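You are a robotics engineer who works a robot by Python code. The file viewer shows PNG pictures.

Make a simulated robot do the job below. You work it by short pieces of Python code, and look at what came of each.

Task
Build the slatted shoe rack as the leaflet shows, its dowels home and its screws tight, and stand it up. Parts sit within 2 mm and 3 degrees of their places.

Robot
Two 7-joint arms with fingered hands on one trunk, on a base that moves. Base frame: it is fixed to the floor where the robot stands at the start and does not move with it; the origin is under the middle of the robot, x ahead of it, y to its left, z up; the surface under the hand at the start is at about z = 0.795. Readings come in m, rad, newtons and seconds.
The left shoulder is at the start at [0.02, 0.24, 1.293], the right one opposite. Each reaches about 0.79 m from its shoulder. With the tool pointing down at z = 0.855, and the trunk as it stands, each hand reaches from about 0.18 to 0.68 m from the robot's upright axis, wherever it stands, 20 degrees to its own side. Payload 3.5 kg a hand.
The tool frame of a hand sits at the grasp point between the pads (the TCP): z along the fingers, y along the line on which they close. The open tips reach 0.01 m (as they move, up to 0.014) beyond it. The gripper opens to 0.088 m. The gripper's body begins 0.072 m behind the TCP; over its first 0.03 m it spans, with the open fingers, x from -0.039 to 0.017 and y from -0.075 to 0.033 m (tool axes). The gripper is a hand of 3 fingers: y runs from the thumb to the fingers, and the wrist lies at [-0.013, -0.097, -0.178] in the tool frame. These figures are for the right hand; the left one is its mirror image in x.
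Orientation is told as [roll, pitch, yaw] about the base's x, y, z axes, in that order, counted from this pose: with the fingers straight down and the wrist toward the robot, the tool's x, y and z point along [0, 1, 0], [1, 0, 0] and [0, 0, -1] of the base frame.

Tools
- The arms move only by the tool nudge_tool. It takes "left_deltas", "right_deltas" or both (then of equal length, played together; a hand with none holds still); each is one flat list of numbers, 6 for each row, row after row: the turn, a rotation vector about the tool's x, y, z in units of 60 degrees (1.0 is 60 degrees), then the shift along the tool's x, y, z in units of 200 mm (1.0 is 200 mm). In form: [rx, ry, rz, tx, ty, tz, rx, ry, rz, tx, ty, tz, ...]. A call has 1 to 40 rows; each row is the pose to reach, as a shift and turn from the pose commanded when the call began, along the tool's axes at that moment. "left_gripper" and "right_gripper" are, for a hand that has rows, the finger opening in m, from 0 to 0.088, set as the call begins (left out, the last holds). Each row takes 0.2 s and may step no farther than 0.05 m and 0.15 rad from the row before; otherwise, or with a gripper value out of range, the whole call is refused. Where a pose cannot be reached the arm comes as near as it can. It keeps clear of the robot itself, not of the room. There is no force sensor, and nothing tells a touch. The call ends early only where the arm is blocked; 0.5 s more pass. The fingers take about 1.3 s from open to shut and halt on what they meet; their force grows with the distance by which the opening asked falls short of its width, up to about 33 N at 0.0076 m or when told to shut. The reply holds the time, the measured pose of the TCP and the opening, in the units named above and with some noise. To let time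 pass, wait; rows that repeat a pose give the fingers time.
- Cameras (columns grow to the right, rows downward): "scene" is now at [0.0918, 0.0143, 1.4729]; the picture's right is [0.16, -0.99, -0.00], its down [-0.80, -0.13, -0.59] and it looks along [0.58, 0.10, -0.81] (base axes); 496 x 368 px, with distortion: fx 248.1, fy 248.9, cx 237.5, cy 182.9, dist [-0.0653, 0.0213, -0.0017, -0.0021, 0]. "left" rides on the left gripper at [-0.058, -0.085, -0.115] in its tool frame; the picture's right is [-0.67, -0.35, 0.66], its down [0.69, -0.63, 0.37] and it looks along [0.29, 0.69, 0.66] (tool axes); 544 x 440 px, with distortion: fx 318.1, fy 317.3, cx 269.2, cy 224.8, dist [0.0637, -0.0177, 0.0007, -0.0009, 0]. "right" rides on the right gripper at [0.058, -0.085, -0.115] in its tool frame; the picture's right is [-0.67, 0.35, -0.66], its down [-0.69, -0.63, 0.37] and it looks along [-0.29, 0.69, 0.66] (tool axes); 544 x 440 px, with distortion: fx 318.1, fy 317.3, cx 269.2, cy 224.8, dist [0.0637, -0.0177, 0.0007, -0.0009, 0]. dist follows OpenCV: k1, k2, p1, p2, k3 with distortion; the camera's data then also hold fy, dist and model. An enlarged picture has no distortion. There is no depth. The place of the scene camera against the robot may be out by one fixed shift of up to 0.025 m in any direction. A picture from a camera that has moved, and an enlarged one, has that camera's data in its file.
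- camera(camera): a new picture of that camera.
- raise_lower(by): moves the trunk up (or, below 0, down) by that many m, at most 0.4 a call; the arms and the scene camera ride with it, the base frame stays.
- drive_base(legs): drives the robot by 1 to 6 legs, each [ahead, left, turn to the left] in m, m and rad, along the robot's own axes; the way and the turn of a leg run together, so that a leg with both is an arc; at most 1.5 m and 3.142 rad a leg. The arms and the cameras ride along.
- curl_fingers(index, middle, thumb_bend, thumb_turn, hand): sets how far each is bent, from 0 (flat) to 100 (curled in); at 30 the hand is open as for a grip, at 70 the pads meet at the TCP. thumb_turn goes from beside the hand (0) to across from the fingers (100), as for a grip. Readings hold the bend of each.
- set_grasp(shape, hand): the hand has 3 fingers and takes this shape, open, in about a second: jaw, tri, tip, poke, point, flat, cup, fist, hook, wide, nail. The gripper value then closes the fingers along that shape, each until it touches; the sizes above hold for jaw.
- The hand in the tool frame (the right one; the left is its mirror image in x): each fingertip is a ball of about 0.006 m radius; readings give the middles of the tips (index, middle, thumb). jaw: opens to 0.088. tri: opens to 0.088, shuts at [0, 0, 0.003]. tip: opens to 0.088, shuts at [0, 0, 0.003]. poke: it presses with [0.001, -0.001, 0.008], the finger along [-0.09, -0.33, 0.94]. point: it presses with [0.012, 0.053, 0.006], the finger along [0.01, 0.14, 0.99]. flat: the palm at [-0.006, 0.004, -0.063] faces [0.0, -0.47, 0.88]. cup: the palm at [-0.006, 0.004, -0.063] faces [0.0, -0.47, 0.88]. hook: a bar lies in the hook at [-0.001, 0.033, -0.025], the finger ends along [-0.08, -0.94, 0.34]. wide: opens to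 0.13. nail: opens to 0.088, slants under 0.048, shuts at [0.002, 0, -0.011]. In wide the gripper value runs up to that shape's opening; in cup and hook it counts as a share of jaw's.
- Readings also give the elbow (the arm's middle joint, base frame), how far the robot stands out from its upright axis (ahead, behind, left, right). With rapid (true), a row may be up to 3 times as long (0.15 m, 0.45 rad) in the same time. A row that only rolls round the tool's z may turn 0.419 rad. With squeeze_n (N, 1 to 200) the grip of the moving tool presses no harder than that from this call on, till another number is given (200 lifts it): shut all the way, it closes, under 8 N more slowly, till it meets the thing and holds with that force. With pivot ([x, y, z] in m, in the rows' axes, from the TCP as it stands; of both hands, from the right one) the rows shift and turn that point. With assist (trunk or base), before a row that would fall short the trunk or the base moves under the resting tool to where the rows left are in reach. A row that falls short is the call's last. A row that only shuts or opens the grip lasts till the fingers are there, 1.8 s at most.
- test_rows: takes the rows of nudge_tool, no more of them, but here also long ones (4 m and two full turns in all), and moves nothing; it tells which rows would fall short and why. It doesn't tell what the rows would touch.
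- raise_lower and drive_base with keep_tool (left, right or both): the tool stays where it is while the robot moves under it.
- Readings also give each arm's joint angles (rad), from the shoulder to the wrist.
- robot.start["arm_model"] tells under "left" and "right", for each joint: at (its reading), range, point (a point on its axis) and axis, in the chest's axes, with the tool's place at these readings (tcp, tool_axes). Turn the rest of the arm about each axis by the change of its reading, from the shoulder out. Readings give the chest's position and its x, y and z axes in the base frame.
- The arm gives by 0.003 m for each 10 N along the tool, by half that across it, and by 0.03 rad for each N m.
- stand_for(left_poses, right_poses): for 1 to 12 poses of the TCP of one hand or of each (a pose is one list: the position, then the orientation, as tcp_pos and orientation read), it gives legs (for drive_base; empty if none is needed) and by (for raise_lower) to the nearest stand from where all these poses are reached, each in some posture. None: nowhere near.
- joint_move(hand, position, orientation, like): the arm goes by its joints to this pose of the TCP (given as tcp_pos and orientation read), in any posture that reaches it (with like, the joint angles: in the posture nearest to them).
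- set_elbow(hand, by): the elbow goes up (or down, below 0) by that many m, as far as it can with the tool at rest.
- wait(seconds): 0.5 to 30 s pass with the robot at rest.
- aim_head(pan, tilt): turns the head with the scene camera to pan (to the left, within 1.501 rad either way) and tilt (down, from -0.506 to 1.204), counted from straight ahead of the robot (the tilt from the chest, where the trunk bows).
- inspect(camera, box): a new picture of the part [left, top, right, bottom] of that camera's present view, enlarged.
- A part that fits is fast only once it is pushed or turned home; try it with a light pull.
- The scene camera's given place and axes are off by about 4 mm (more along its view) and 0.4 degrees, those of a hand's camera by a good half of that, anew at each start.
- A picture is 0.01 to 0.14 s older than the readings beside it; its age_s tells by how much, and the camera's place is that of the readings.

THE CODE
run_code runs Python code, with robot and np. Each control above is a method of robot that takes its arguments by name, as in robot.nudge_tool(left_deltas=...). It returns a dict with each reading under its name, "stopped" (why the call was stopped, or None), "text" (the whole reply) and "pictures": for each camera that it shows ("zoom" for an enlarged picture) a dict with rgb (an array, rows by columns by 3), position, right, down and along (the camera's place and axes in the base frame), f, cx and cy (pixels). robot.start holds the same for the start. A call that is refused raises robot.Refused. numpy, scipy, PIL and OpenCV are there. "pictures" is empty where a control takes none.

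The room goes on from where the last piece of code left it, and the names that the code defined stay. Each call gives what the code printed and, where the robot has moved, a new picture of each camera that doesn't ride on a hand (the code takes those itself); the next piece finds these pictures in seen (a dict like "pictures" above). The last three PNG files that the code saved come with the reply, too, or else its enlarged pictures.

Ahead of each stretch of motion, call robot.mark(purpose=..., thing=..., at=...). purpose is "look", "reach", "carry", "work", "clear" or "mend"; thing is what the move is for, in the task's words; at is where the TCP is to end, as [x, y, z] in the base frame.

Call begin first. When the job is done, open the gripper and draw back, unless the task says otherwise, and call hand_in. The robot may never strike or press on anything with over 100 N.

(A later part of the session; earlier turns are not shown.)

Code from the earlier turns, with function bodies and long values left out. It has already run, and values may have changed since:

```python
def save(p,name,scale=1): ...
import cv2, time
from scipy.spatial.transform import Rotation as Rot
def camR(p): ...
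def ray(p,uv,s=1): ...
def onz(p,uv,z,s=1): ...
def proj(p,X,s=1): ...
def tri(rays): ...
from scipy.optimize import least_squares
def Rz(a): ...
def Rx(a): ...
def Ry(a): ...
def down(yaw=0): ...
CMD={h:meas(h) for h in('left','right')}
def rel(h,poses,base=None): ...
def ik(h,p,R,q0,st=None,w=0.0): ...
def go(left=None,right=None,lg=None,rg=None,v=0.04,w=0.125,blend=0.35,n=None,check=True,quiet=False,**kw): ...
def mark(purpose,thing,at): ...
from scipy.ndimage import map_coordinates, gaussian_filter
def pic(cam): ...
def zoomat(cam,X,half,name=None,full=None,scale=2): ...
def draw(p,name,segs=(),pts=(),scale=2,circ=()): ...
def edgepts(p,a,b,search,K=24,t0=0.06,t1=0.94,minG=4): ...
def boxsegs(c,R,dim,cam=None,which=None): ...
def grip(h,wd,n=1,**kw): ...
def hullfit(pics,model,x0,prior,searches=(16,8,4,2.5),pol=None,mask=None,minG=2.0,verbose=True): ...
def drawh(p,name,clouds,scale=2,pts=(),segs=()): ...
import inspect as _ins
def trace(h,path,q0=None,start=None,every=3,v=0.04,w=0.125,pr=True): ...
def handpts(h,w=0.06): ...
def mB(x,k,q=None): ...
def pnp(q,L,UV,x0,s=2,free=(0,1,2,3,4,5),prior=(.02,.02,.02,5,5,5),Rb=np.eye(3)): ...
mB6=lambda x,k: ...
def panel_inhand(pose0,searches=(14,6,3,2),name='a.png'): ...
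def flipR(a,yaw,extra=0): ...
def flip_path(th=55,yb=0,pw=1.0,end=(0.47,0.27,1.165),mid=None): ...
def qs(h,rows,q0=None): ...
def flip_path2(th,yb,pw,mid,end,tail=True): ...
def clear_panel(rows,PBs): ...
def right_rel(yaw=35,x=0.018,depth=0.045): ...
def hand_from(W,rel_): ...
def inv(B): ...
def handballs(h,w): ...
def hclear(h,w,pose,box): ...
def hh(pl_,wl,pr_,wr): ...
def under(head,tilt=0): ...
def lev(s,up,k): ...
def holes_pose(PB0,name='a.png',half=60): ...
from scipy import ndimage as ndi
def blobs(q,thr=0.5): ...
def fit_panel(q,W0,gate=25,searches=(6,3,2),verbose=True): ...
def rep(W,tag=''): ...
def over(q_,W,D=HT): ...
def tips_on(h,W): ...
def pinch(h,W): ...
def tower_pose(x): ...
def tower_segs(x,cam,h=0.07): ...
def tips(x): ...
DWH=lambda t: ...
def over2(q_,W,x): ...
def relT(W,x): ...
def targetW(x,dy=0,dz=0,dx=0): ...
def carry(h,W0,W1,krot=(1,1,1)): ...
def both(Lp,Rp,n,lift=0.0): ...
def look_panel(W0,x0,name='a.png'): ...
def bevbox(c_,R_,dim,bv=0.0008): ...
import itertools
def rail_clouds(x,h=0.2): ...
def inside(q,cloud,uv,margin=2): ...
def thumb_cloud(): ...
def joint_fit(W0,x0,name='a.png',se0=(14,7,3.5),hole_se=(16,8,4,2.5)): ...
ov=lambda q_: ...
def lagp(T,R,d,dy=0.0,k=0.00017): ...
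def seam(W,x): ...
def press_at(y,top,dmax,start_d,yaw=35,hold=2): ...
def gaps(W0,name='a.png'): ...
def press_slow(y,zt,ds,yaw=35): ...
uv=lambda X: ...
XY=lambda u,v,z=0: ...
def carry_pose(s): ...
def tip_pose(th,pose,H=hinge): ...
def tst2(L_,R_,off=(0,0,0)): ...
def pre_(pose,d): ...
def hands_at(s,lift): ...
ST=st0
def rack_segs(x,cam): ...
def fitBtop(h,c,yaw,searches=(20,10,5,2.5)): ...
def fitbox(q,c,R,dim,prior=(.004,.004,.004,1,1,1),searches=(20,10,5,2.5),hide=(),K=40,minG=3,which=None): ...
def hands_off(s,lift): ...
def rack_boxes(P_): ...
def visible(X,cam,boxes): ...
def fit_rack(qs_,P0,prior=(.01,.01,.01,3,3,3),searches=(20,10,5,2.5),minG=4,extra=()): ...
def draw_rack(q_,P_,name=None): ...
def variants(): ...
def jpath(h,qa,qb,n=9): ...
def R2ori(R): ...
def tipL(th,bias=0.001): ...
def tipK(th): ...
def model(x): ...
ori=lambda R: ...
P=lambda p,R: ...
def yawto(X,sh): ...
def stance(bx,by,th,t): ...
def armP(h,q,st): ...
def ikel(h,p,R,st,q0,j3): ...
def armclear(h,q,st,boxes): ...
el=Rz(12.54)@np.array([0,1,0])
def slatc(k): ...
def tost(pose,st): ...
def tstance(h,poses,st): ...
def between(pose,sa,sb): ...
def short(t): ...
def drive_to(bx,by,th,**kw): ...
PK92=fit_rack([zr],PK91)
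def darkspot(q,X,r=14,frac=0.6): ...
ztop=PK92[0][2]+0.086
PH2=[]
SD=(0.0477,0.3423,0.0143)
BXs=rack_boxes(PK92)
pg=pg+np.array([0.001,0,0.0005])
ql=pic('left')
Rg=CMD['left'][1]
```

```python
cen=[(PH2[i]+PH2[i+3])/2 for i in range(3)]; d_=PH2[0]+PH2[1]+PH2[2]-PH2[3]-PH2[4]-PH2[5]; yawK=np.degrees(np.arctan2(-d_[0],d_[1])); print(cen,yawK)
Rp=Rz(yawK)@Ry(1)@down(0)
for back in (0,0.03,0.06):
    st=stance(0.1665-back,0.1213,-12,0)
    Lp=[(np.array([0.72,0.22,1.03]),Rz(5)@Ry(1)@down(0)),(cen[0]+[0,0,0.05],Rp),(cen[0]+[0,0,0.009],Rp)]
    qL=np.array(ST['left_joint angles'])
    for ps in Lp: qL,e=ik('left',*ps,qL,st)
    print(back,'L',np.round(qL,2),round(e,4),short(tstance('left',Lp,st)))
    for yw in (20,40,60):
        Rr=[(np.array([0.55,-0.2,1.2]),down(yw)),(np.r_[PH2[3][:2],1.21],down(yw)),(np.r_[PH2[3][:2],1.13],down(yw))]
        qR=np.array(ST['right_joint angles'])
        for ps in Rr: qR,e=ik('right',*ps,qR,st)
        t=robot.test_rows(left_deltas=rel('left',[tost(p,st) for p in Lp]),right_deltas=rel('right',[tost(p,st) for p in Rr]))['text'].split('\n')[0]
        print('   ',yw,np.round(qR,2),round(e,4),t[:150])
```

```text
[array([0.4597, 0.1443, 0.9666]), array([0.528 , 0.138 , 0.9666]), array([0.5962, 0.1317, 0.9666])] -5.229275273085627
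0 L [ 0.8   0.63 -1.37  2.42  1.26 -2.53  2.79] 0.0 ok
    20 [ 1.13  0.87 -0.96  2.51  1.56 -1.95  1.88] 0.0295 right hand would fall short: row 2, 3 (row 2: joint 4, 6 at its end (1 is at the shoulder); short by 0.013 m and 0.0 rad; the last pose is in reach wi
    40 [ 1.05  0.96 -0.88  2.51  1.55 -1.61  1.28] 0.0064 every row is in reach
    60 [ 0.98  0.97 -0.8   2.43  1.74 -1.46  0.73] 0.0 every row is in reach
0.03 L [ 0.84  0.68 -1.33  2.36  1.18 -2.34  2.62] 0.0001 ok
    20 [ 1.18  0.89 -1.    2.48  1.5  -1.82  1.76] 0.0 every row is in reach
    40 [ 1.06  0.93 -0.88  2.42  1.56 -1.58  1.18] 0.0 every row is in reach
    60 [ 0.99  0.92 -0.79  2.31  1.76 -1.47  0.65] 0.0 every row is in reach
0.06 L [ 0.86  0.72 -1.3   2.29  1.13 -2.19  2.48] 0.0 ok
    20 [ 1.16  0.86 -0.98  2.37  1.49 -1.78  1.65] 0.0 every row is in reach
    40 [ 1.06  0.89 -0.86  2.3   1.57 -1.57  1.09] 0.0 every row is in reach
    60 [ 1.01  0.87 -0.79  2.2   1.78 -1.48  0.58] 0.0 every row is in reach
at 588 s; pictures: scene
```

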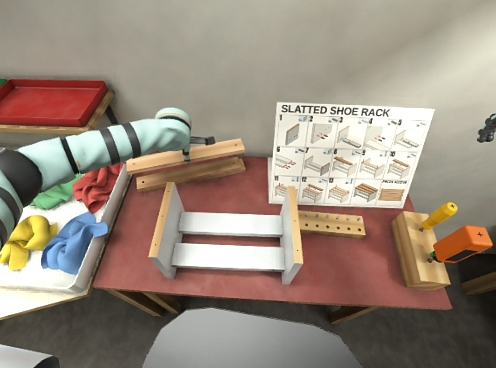

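```python
ph=np.r_[cen[0][:2],0.986]
mark('carry','front slat',ph-[0,0,0.009])
go(left=[(np.array([0.735,0.225,1.02]),Rz(9)@Ry(1)@down(0)),(np.r_[cen[0][:2]+[0.03,0.0],1.03],Rp),(ph,Rp)],v=0.035)
print(np.round(ST['left_joint angles'],2))
zs=zoomat('scene',[0.5,0.14,0.97],0.2,'b.png'); save(pic('left'),'a.png',2)
```

```text
left pos [0.4595 0.1437 0.9893] err mm [-0.2 -0.6  3.3] rot err deg [-0.02 -0.2  -0.04] w 0.0423 t 591.4
[ 0.96  0.66 -1.47  2.46  1.36 -2.52  2.95]
at 591 s; pictures: scene, b.png, a.png
```

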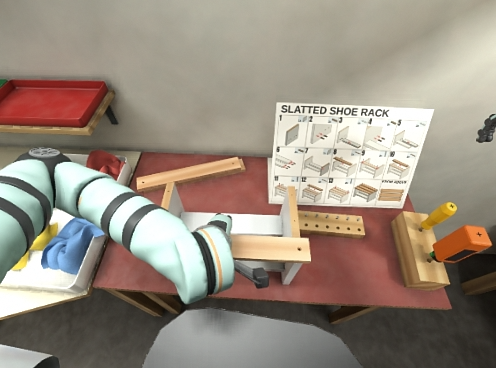

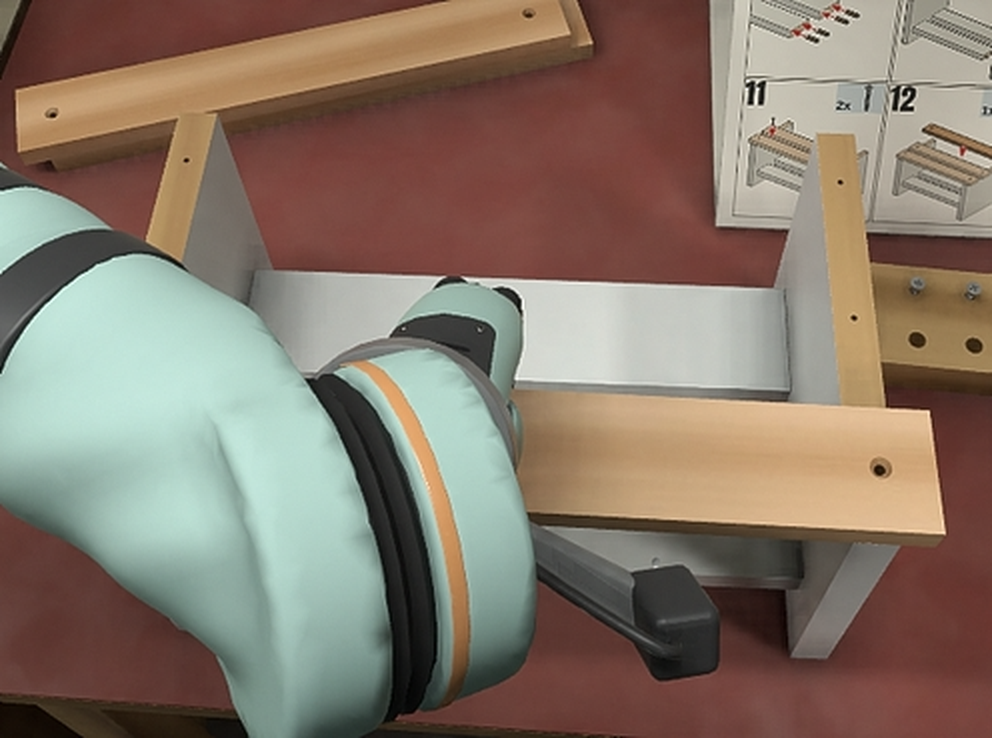

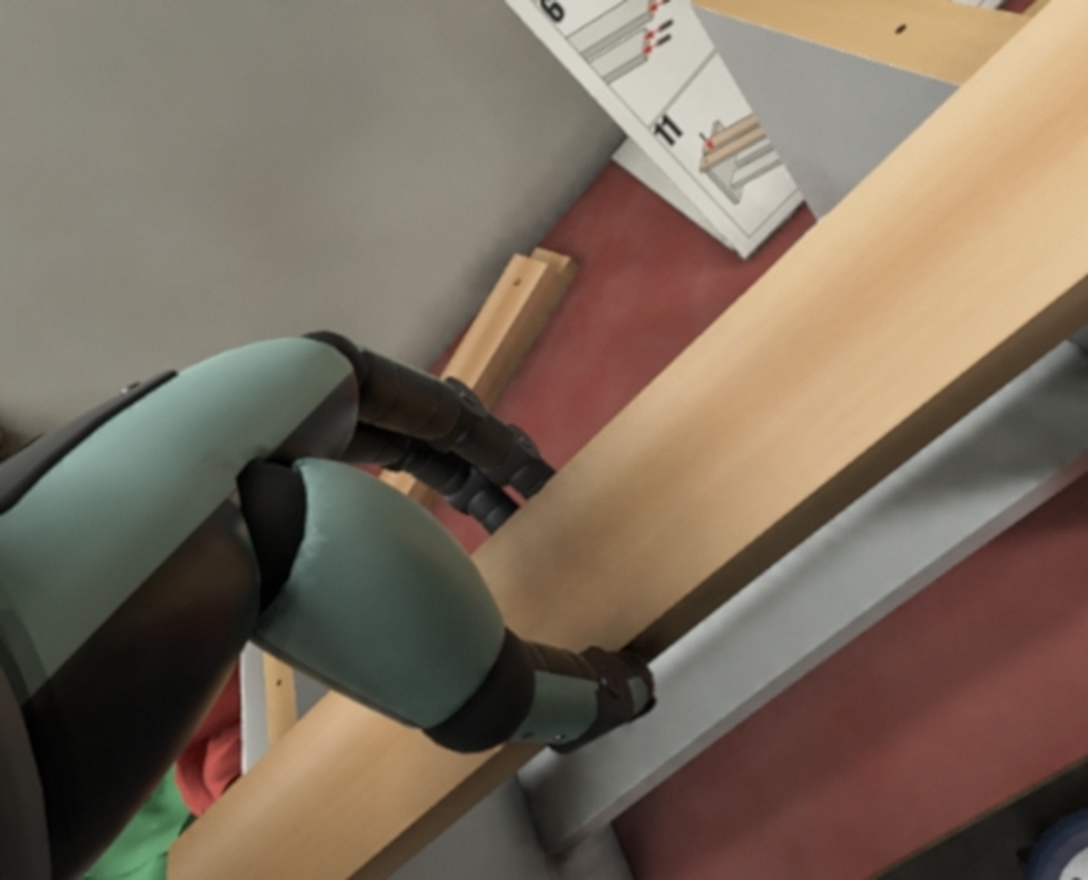

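```python
def movecam(q,Pfit,Pref):
    M=Pref[1]@Pfit[1].T; q=dict(q); q['position']=Pref[0]+M@(q['position']-Pfit[0])
    for k in('right','down','along'): q[k]=M@q[k]
    return q
PS0=(np.r_[cen[0][:2],0.9845],Rz(yawK))
z1=zoomat('scene',[0.5,0.03,0.975],0.115)
z2=zoomat('scene',[0.5,0.14,0.97],0.2)
ql=pic('left')
def dsl(q,P_,PKx=None,name=None,extra=()):
    PKx=PKx or PK92; BX=rack_boxes(PKx)+[(P_[0],P_[1],SD)]+list(extra); S_=[]
    for b_ in BX:
        for a_,e_ in boxsegs(*b_,cam=q['position']):
            Pn=np.linspace(a_,e_,21); S_+=[(u_,v_) for u_,v_ in zip(Pn,Pn[1:]) if visible((u_+v_)/2,q['position'],BX)]
    return draw(q,name,segs=S_,pts=list(PH2),circ=[(P_[0]+P_[1]@[0,s*0.1497,0.00715],P_[1][:,2],0.0042) for s in(-1,1)])
dsl(z1,PS0,name='a.png'); dsl(ql,PS0,name='b.png')
```

```text
at 591 s; pictures: a.png, b.png
```

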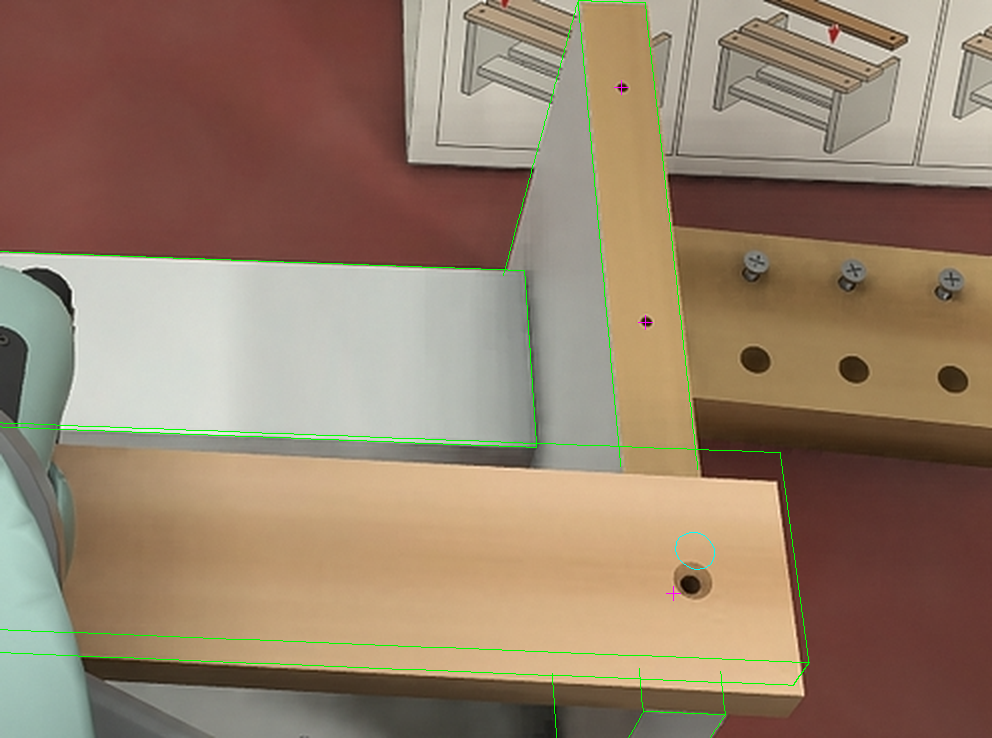

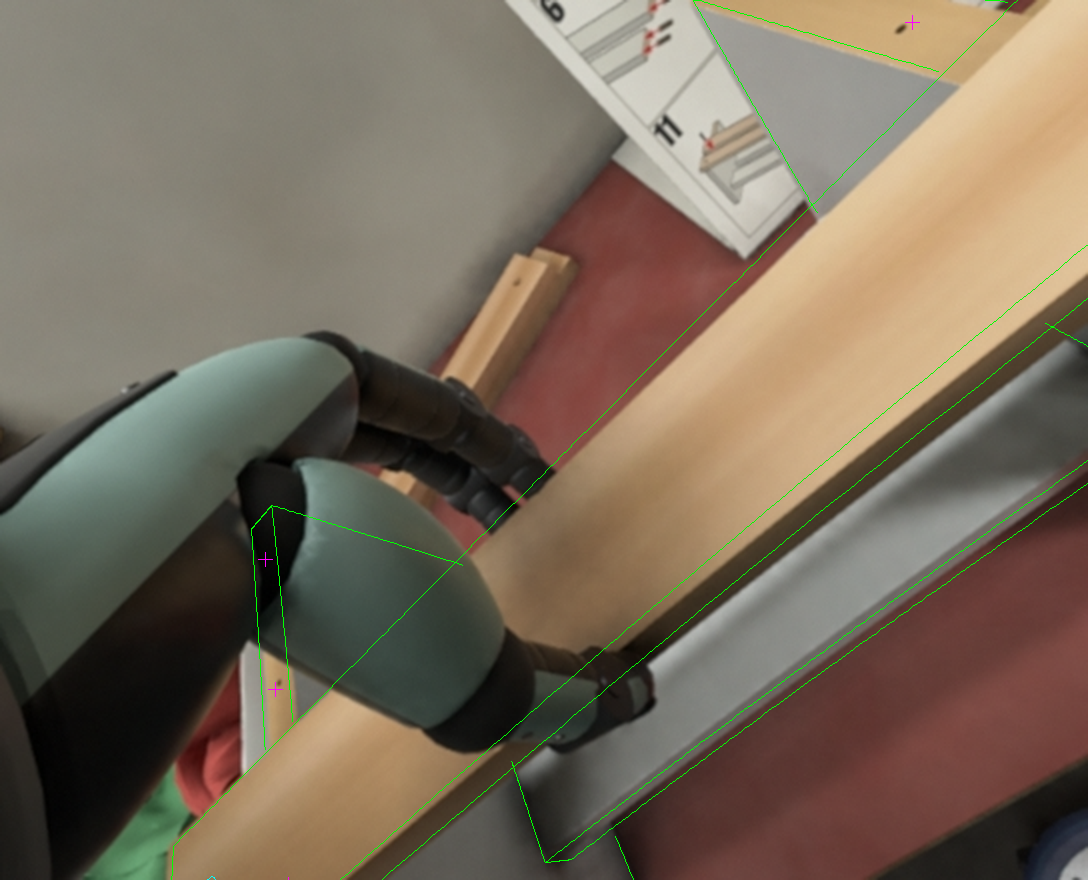

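```python
from matplotlib.path import Path as _Path
```

```text
Traceback (most recent call last):
  File "code342", line 1, in <module>
    from matplotlib.path import Path as _Path
ModuleNotFoundError: No module named 'matplotlib'
at 591 s; pictures: none, as the robot has not moved
```

```python
def inpoly(poly,u): return cv2.pointPolygonTest(np.array(poly,np.float32),(float(u[0]),float(u[1])),False)>=0
def shiftcam(q,v,piv):
    q=dict(q); M=Rot.from_rotvec(np.radians(v[3:])).as_matrix(); q['position']=piv+M@(q['position']-piv)+v[:3]
    for k in('right','down','along'): q[k]=M@q[k]
    return q
def handmask(q):
    g=q['rgb'].astype(float); teal=(g[...,1]>g[...,0]+12)&(g[...,2]>g[...,0]+4); dark=g.sum(2)<110
    return ndi.binary_dilation(ndi.binary_opening(teal,iterations=1),iterations=5)
def jointfit(views,PS,PKx,fixed=(),sprior=(.01,.01,.005,1,2,2),searches=(10,6,3,2),flat=None,pr=True):
    """views: list of dict(q,cprior(6),poly list,holes=[(X or ('s',sign),uv)]); views with the same 'g' share a correction"""
    G=sorted({v['g'] for v in views}); cp={v['g']:np.array(v['cprior'],float) for v in views}; sp=np.array(sprior,float)
    y=np.zeros(6+6*len(G)); piv={v['g']:v['q']['position'] for v in views}
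    def un(y):
        s=y[:6]*sp; P_=(PS[0]+s[:3],Rot.from_rotvec(np.radians(s[3:])).as_matrix()@PS[1])
        return P_,[shiftcam(v['q'],y[6+6*G.index(v['g']):][:6]*cp[v['g']],piv[v['g']]) for v in views]
    for v in views: v['q'].setdefault('_g',gaussian_filter(v['q']['rgb'].astype(float),(0.8,0.8,0))); v['m']=handmask(v['q'])
    for se in searches:
        P_,Q=un(y); RB=rack_boxes(PKx)+list(fixed); BX=RB+[(P_[0],P_[1],SD)]; OBS=[]
        for v,q_ in zip(views,Q):
            o=[]
            for bi,b_ in enumerate(BX):
                for a_,e_ in boxsegs(*b_,cam=q_['position']):
                    K=max(4,int(np.linalg.norm(e_-a_)/0.006))
                    for t,u_,n_ in edgepts(q_,a_,e_,se,K=K,minG=3,t0=0.03,t1=0.97):
                        X=a_+(e_-a_)*t
                        if v['m'][int(u_[1]),int(u_[0])] or any(inpoly(pl,u_) for pl in v.get('poly',())) or not visible(X,q_['position'],BX): continue
                        sl=bi==len(BX)-1; o.append(np.r_[(X-P_[0])@P_[1] if sl else X,u_,n_,sl])
            OBS.append(np.array(o))
        def f(y):
            P_,Q=un(y); R_=[]
            for v,q_,O in zip(views,Q,OBS):
                X=np.where(O[:,7:8]>0,P_[0]+O[:,:3]@P_[1].T,O[:,:3]); R_.append(((proj(q_,X)-O[:,3:5])*O[:,5:7]).sum(1)*v.get('w',1))
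                for X,u_ in v.get('holes',()):
                    if np.isscalar(X): X=P_[0]+P_[1]@[0,X*0.14975,0.00715]
                    R_.append(np.tile(proj(q_,X)[0]-u_,8))
            return np.concatenate(R_+[np.tile(0.7*y,2)])
        s=least_squares(f,y,loss='cauchy',f_scale=max(0.6,se/4)); y=s.x
    P_,Q=un(y)
    if pr: print('inl',int((np.abs(s.fun)<1).sum()),'/',len(s.fun),'slat',np.round(P_[0],4),'rot',np.round(np.degrees(Rot.from_matrix(P_[1]@Rz(yawK).T).as_rotvec()),2),{g:np.round(y[6+6*i:][:6]*cp[g]*[1e3,1e3,1e3,1,1,1],2).tolist() for i,g in enumerate(G)})
    return P_,Q
LH=np.array([(0,520),(170,365),(320,320),(470,375),(565,465),(500,560),(520,625),(650,645),(665,720),(560,765),(420,745),(260,660),(120,880),(0,880)])/2
PS1=(np.r_[cen[0][:2]+[-0.004,0],0.984],Rz(yawK-1.0))
V=[dict(q=z1,g='s',cprior=(.0003,.0003,.0003,.05,.05,.05),holes=[(PH2[i],darkspot(z1,PH2[i])[0]) for i in (4,5)]+[(-1,np.array([692.5,581])/2)],poly=[[(0,125),(45,125),(50,369),(0,369)],[(30,320),(200,320),(200,369),(30,369)]][:1]),
   dict(q=z2,g='s',cprior=(.0003,.0003,.0003,.05,.05,.05),holes=[(PH2[i],darkspot(z2,PH2[i],r=8)[0]) for i in (2,4,5)],poly=[np.array([(0,150),(190,250),(310,370),(440,265),(530,280),(545,520),(730,570),(730,690),(540,738),(0,738)])/2]),
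   dict(q=ql,g='l',cprior=(.003,.003,.003,.4,.4,.4),holes=[(PH2[4],np.array([900.5,29])/2),(PH2[1],np.array([279,682.5])/2)],poly=[LH])]
PSf,Qf=jointfit(V,PS1,PK92)
for s,i in((1,0),(-1,3)): print('hole err mm',np.round((PSf[0]+PSf[1]@[0,s*0.14975,-0.00715]-PH2[i])*1000,1))
dsl(Qf[0],PSf,name='a.png'); dsl(Qf[2],PSf,name='b.png')
```

```text
inl 993 / 1013 slat [0.4551 0.146  0.9845] rot [ 1.03 -0.97 -0.37] {'l': [-4.24, -0.13, 1.82, -0.01, -0.12, -0.06], 's': [-0.0, 0.11, -0.99, -0.01, -0.03, 0.02]}
hole err mm [-3.6  1.7 13.7]
hole err mm [-5.3  1.9  7.9]
at 591 s; pictures: a.png, b.png
```

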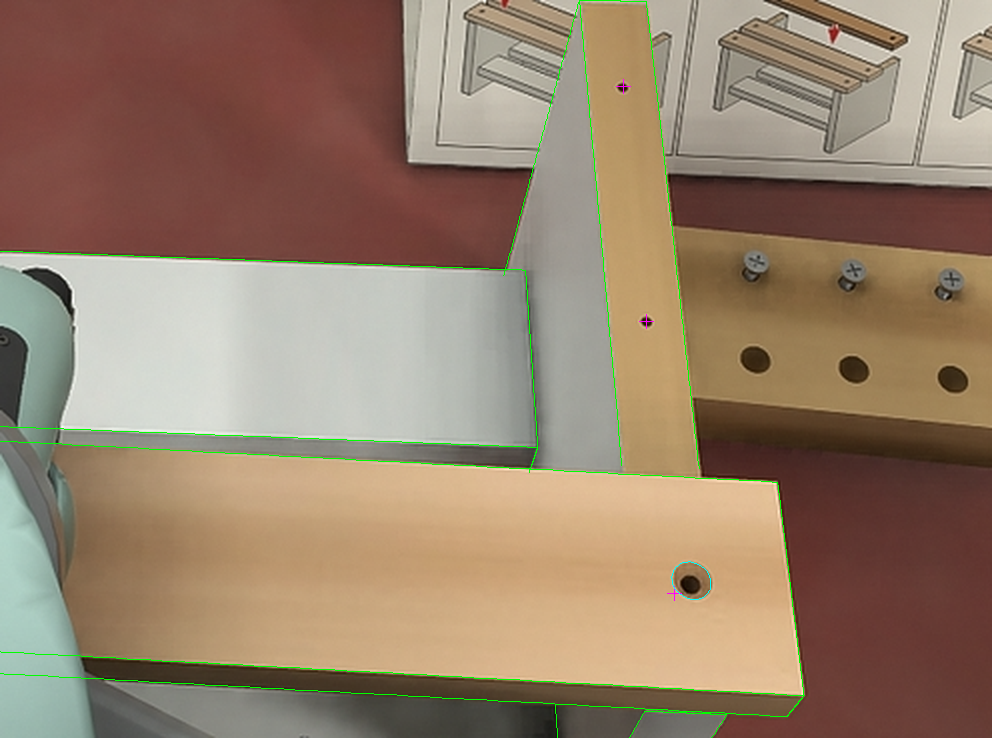

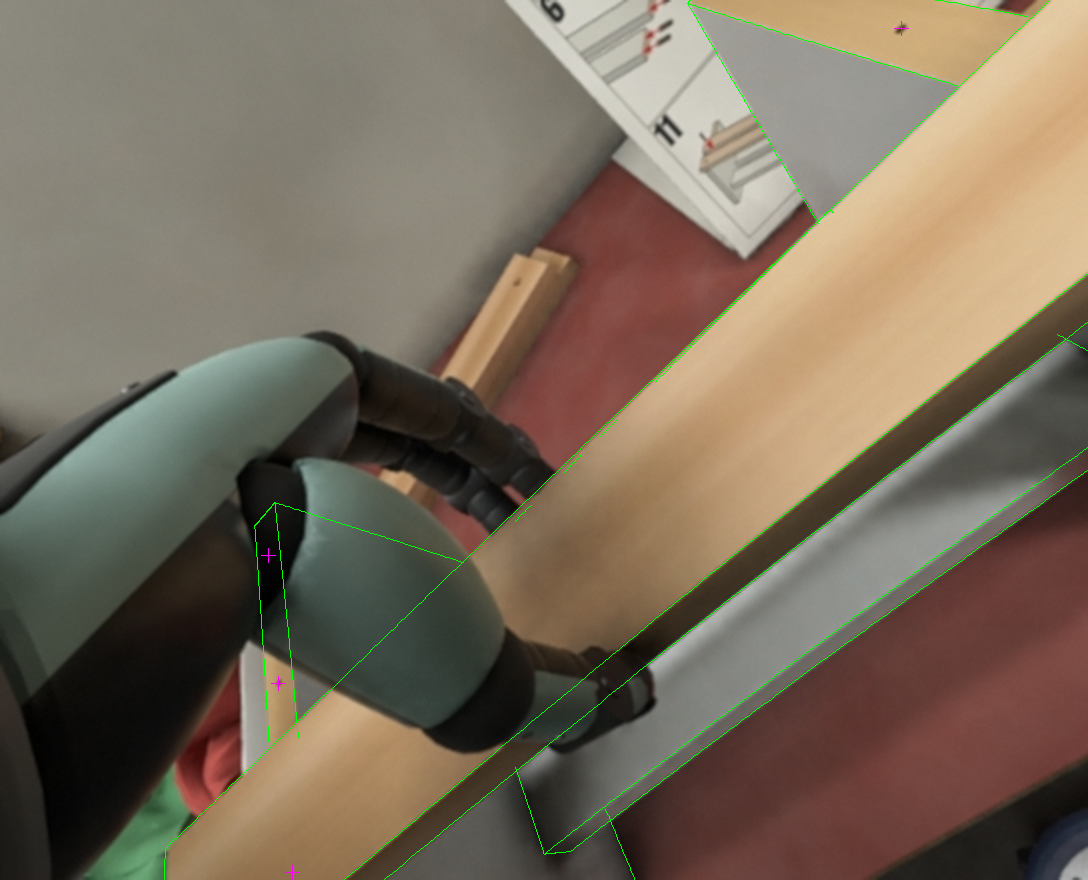

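```python
def held(h,Pn,Pt):
    M=Pt[1]@Pn[1].T; return (Pt[0]+M@(CMD[h][0]-Pn[0]),M@CMD[h][1])
TG=lambda k,dz=0:(np.r_[cen[k][:2],ztop+0.00715+dz],Rz(yawK))
tg=held('left',PSf,TG(0,0.002)); print(tg[0])
go(left=[tg],n=3)
def slatfit0(seed):
    z1=zoomat('scene',[0.5,0.03,0.975],0.115); z2=zoomat('scene',[0.5,0.14,0.97],0.2); ql=pic('left')
    PL=[np.array([(0,150),(190,250),(310,370),(440,255),(535,270),(550,520),(735,560),(735,690),(540,738),(0,738)])/2]
    qlc=shiftcam(ql,np.array([-0.004,0,0.0018,0,-0.1,0]),ql['position'])
    V=[dict(q=z1,g='s',cprior=(.0003,.0003,.0003,.05,.05,.05),holes=[(PH2[i],darkspot(z1,PH2[i])[0]) for i in (4,5)],poly=[[(0,115),(50,115),(55,369),(0,369)]]),
       dict(q=z2,g='s',cprior=(.0003,.0003,.0003,.05,.05,.05),holes=[(PH2[i],darkspot(z2,PH2[i],r=8)[0]) for i in (2,4,5)],poly=PL),
       dict(q=qlc,g='l',cprior=(.003,.003,.003,.4,.4,.4),holes=[(PH2[i],darkspot(qlc,PH2[i],r=5)[0]) for i in (4,) if 6<proj(qlc,PH2[i])[0][1]],poly=[LH])]
    P_,Q=jointfit(V,seed,PK92,searches=(7,4,2.5,2))
    for s,i in((1,0),(-1,3)): print('hole err mm',np.round((P_[0]+P_[1]@[0,s*0.14975,-0.00715]-PH2[i])*1000,1))
    dsl(Q[0],P_,name='a.png'); dsl(Q[2],P_,name='b.png'); return P_
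PSf=slatfit0(TG(0,0.002)); print(np.round(ST['left_joint angles'],2))
```

```text
[0.4643 0.1426 0.9772]
left pos [0.4626 0.1418 0.9793] err mm [-1.7 -0.8  2.1] rot err deg [ 0.02 -0.05 -0.04] w 0.0423 t 592.2
inl 925 / 939 slat [0.4587 0.1452 0.9789] rot [-0.81  0.48 -0.4 ] {'l': [1.09, -1.42, 0.34, 0.2, 0.05, 0.1], 's': [0.01, 0.14, -0.75, -0.01, -0.02, 0.02]}
hole err mm [-0.1  0.8  3. ]
hole err mm [-2.   0.9  7.4]
[ 0.93  0.67 -1.46  2.44  1.28 -2.41  2.85]
at 592 s; pictures: scene, a.png, b.png
```

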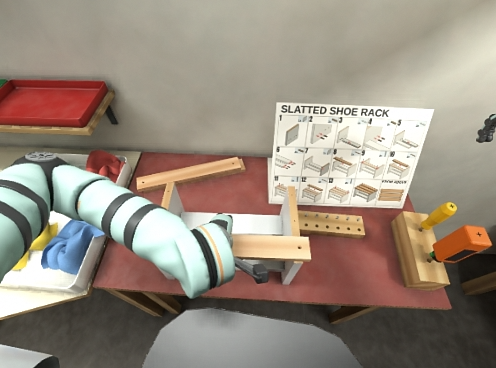

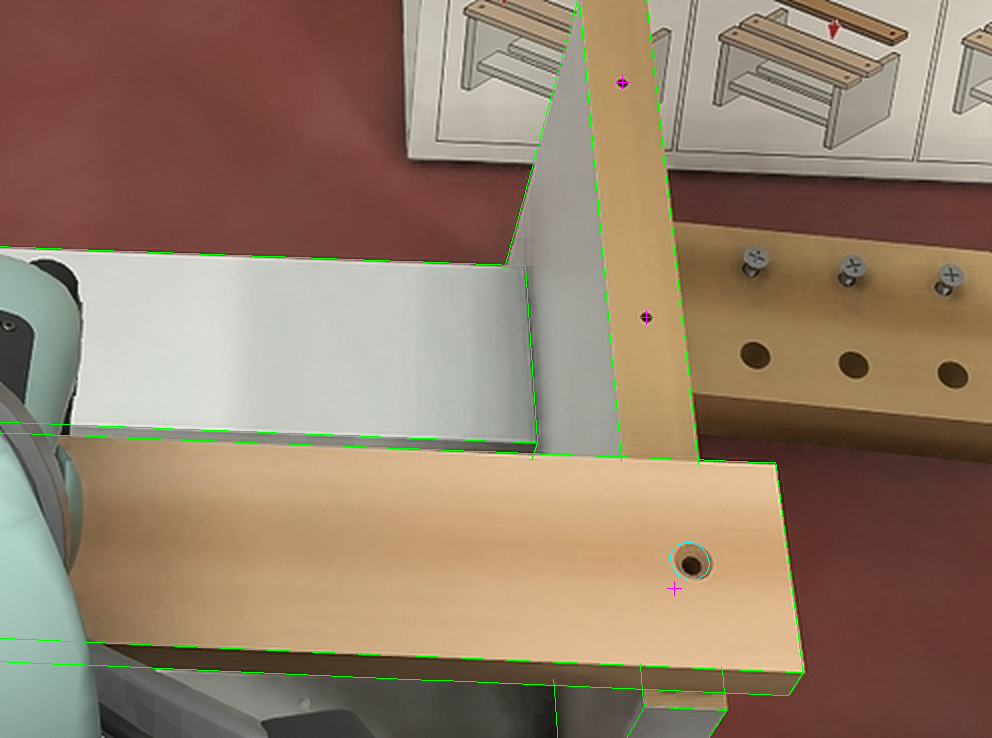

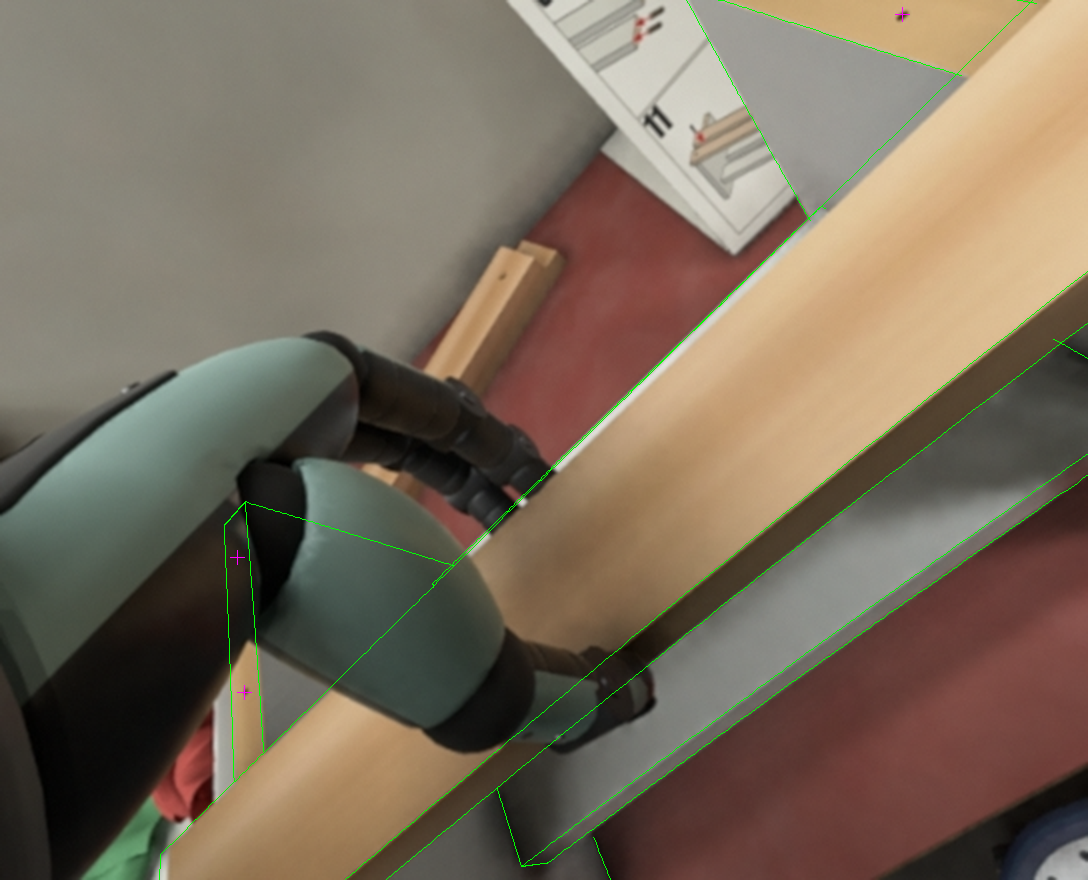

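```python
PSa,Qa=jointfit(V,PS1,PK92,pr=False)
def camrel(q,P_): C=camR(q); return (C.T@(P_[0]-q['position']),C.T@P_[1])
def fromcam(q,rel_): C=camR(q); return (q['position']+C@rel_[0],C@rel_[1])
REL=camrel(Qa[2],PSa)
src=_ins.getsource(jointfit).replace("flat=None,pr=True","rigid=None,pr=True").replace("            return np.concatenate(R_+[np.tile(0.7*y,2)])",
"""            if rigid is not None:
                a_=camrel(Q[rigid[0]],P_); R_.append(np.tile(np.r_[(a_[0]-rigid[1][0])/0.0005,np.degrees(Rot.from_matrix(a_[1]@rigid[1][1].T).as_rotvec())/0.15],60))
            return np.concatenate(R_+[np.tile(0.7*y,2)])""")
exec(src)
def slatfit0(k=0,rigid=True,seed=None):
    z1=zoomat('scene',[0.5+0.03*k,0.03,0.975],0.115); z2=zoomat('scene',[0.5,0.14,0.97],0.2); ql=pic('left')
    PL=[np.array([(0,150),(190,250),(310,370),(440,255),(535,270),(550,520),(735,560),(735,690),(540,738),(0,738)])/2]
    qlc=shiftcam(ql,np.array([-0.0035,0,0.0015,0,-0.1,0]),ql['position'])
    V=[dict(q=z1,g='s',cprior=(.0003,.0003,.0003,.05,.05,.05),holes=[(PH2[i],darkspot(z1,PH2[i])[0]) for i in (4,5)],poly=[[(0,115),(50,115),(55,369),(0,369)]]),
       dict(q=z2,g='s',cprior=(.0003,.0003,.0003,.05,.05,.05),holes=[(PH2[i],darkspot(z2,PH2[i],r=8)[0]) for i in (2,4,5)],poly=PL),
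       dict(q=qlc,g='l',cprior=(.003,.003,.003,.4,.4,.4),holes=[(PH2[i],darkspot(qlc,PH2[i],r=5)[0]) for i in (4,1) if 4<proj(qlc,PH2[i])[0][1]],poly=[LH]+([np.array([(440,560),(820,190),(850,215),(470,585)])/2] if rigid else []))]
    P_,Q=jointfit(V,seed or fromcam(qlc,REL),PK92,searches=(7,4,2.5,2),rigid=(2,REL) if rigid else None)
    for s,i in((1,0),(-1,3)): print('hole err mm',np.round((P_[0]+P_[1]@[0,s*0.14975,-0.00715]-PH2[i])*1000,1))
    dsl(Q[0],P_,name='a.png'); dsl(Q[2],P_,name='b.png'); return P_
PSf=slatfit0()
```

```text
inl 1282 / 1295 slat [0.4598 0.1434 0.9755] rot [ 0.08  0.04 -0.02] {'l': [-0.26, -0.29, 0.76, 0.0, -0.12, 0.04], 's': [-0.07, 0.06, -1.11, -0.01, -0.03, 0.03]}
hole err mm [ 0.1 -0.8  1.9]
hole err mm [ 0.1 -0.9  1.5]
at 592 s; pictures: a.png, b.png
```

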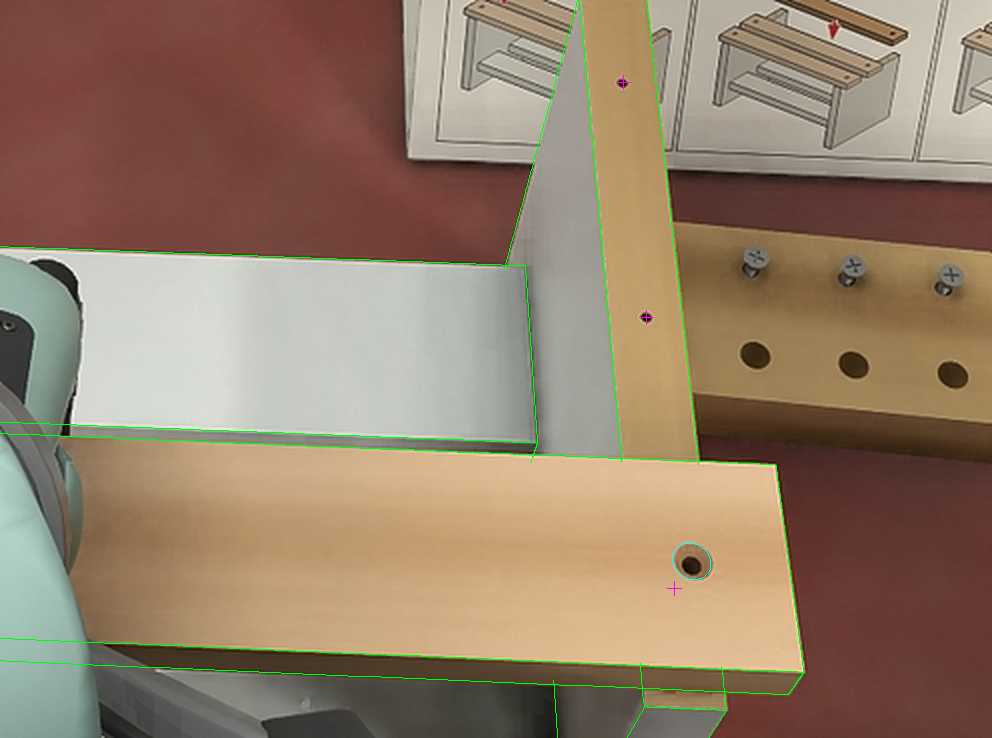

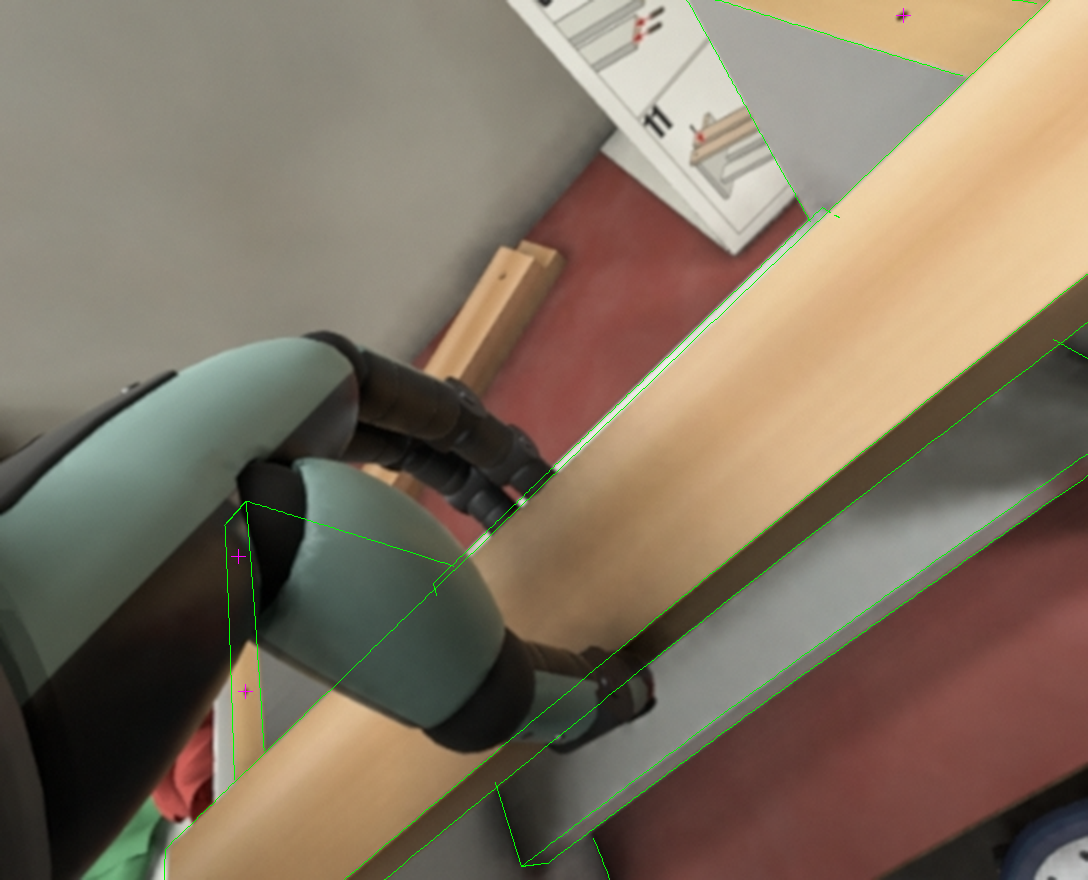

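```python
tg=held('left',PSf,TG(0,-0.0007))
go(left=[tg],n=2); PSf=slatfit0()
```

```text
left pos [0.4652 0.1433 0.9777] err mm [ 1.  -0.2  3. ] rot err deg [ 0.02 -0.23 -0.12] w 0.0423 t 592.9
inl 1273 / 1296 slat [0.4604 0.1439 0.9735] rot [ 0.06 -0.15  0.05] {'l': [-0.87, 0.5, -0.37, -0.02, -0.19, 0.06], 's': [-0.09, 0.06, -1.14, -0.01, -0.04, 0.02]}
hole err mm [ 0.5 -0.3 -0.1]
hole err mm [ 0.9 -0.4 -0.5]
at 593 s; pictures: scene, a.png, b.png
```

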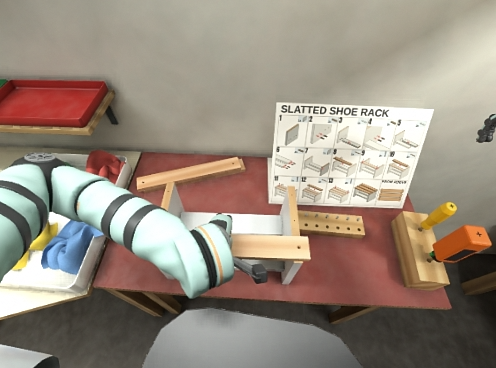

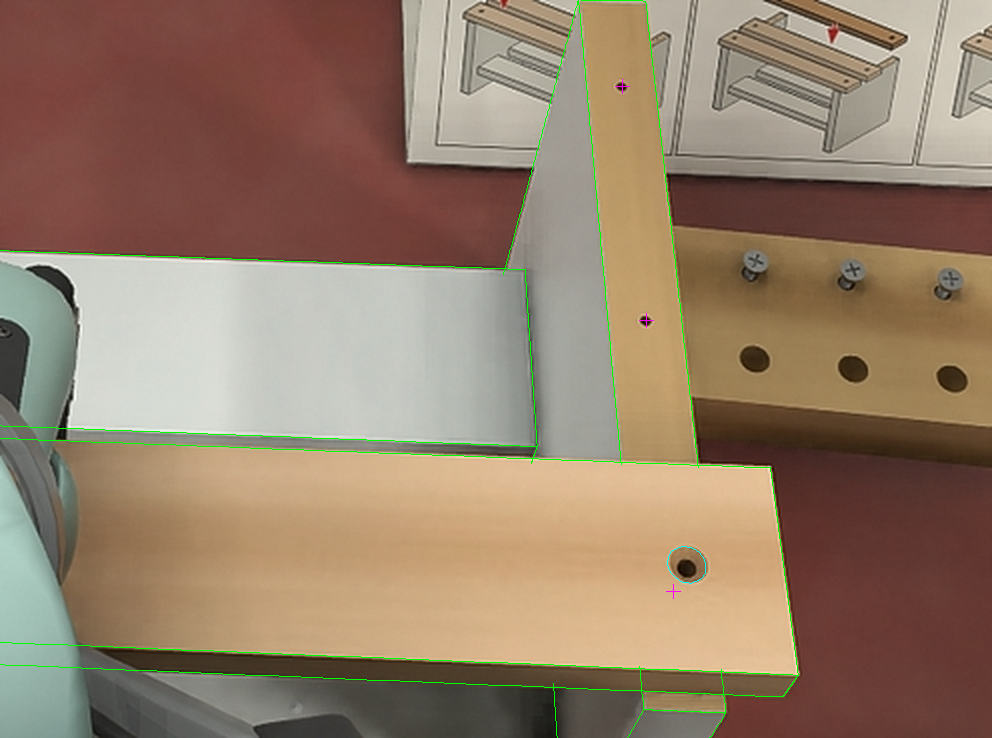

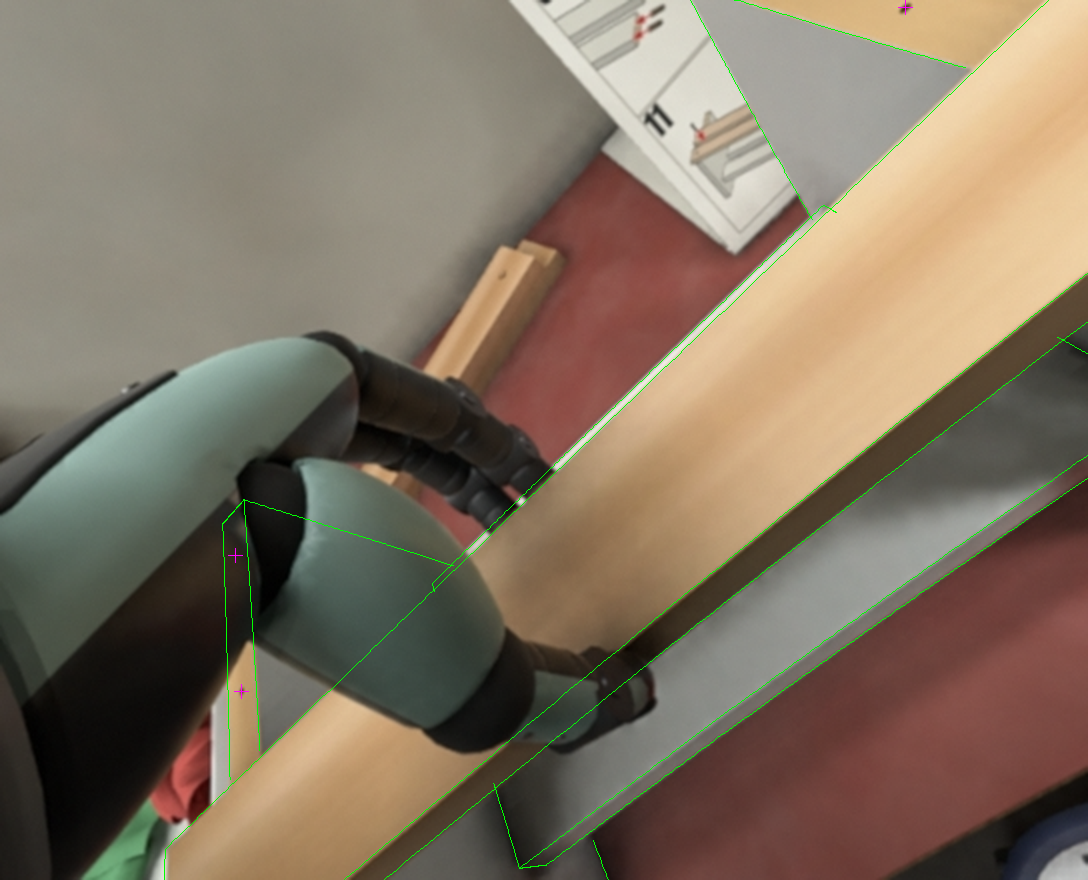

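```python
zd=zoomat('scene',[0.44,-0.36,0.95],0.13); save(zd,'a.png',2); qr=pic('right'); save(qr,'b.png',2)
```

```text
at 593 s; pictures: a.png, b.png
```

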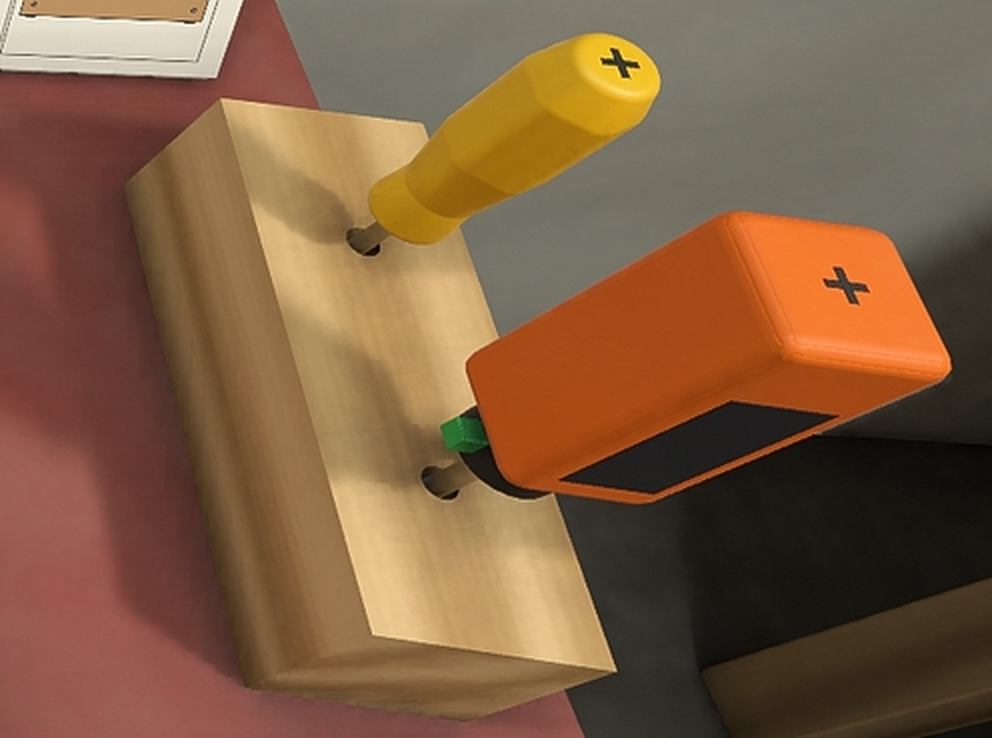

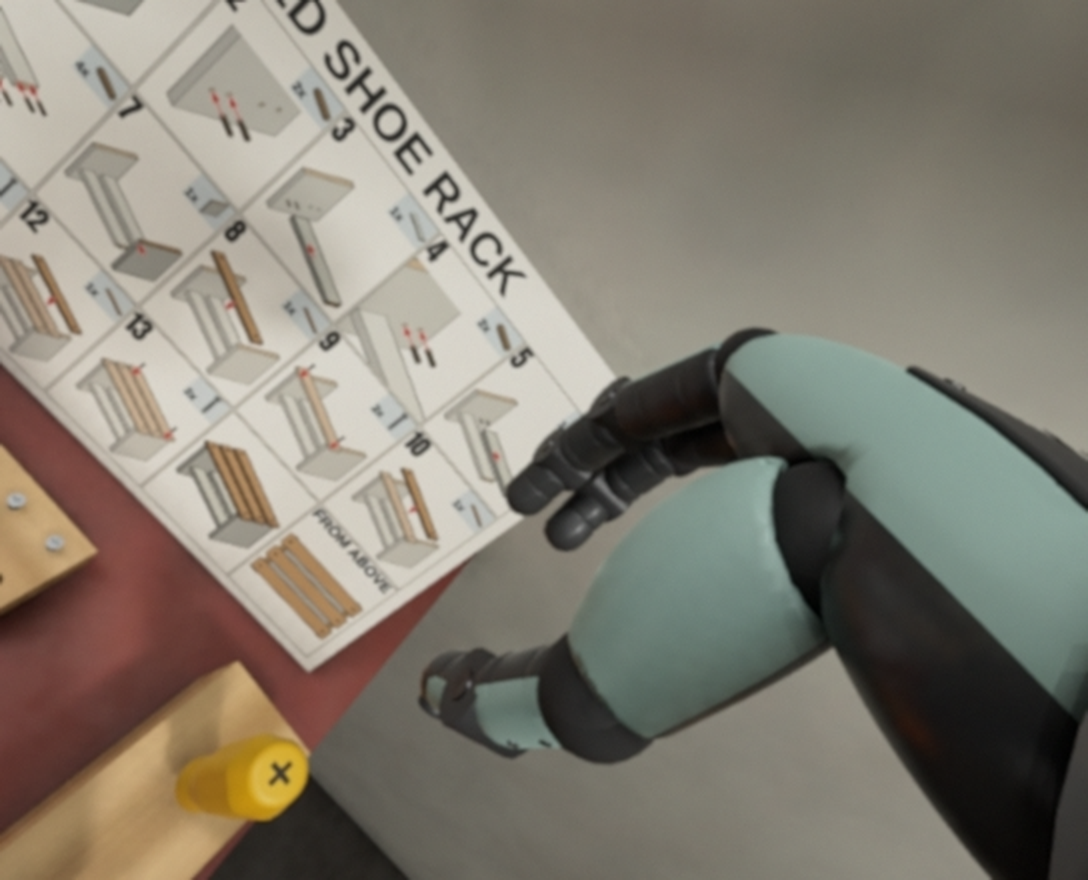

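```python
Dh=onz(zd,np.array([441,483]),0.867,2); Yh=onz(zd,np.array([364,242]),0.867,2); print(Dh,Yh)
for nm,u,H in(('drv',(846,285),Dh),('yel',(620,63),Yh)):
    o,d=ray(zd,np.array(u),2); print(nm,tri([(o,d),(H,np.array([0,0,1.]))]))
c4=[onz(zd,np.array(u),0.867,2) for u in [(222,98),(424,122),(616,671),(373,634)]]; print(np.round(c4,4)); d=c4[0]-c4[3]; print(np.degrees(np.arctan2(d[1],d[0])))
print(onz(zd,np.array([247,686]),0.7945,2))
def fitdrv(qs_,x0,prior,searches=(8,4,2.5),hide=()):
    # x: centre top(3), yaw, ry, rx, wx, wy, len
    pr_=np.array(prior); x=np.array(x0,float)
    def box(x): R=Rz(x[3])@Ry(x[4])@Rx(x[5]); return x[:3]-R[:,2]*x[8]/2,R,x[6:9]
    return box(x)
```

```text
[ 0.4335 -0.3597  0.867 ] [ 0.5173 -0.377   0.867 ]
drv (array([ 0.433 , -0.3599,  1.0246]), [0.0005870891844970573, 0.0005870891844969169])
yel (array([ 0.5172, -0.377 ,  0.9904]), [0.00014457847929502012, 0.0001445784792947664])
[[ 0.5763 -0.3534  0.867 ]
 [ 0.5627 -0.4225  0.867 ]
 [ 0.3749 -0.3829  0.867 ]
 [ 0.389  -0.3145  0.867 ]]
-11.757633447847113
[ 0.39   -0.3167  0.7945]
at 593 s; pictures: none, as the robot has not moved
```

```python
_sph=np.array([[np.cos(a)*np.cos(b),np.sin(a)*np.cos(b),np.sin(b)] for a in np.radians([0,30,60,90]) for b in np.radians([0,30,60,90])])
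def rbox(c,R,dim,r=0.005):
    h=np.array(dim)/2-r; return c+np.vstack([(h+r*_sph)*s for s in itertools.product((-1,1),repeat=3)])@R.T
def dmodel(x):
    R=Rz(x[3])@Ry(x[4])@Rx(x[5]); return rbox(x[:3]-R[:,2]*x[8]/2,R,x[6:9],x[9])
for nm,u in(('fl',(728,208)),('fr',(886,228)),('nr',(955,375)),('nl',(788,358))): print(nm,np.round(onz(zd,np.array(u),1.0246,2),4))
xd=hullfit([zd],lambda x,k:[dmodel(x)],[0.433,-0.36,1.0246,-11.7,0,0,0.048,0.044,0.115,0.004],[.001,.001,.001,3,.3,.3,.005,.005,.01,.002],pol=None,searches=(12,6,3))
print(np.round(xd,4)); drawh(zd,'a.png',[dmodel(xd)],pts=[xd[:3]])
```

```text
fl [ 0.4547 -0.3435  1.0246]
fr [ 0.4472 -0.3807  1.0246]
nr [ 0.4081 -0.3714  1.0246]
nl [ 0.4144 -0.3332  1.0246]
  inliers [[(152, 153)]]
[  0.4321  -0.36     1.0244 -11.5275  -0.5675   0.0152   0.0424   0.0425   0.1091   0.0063]
at 593 s; pictures: a.png
```

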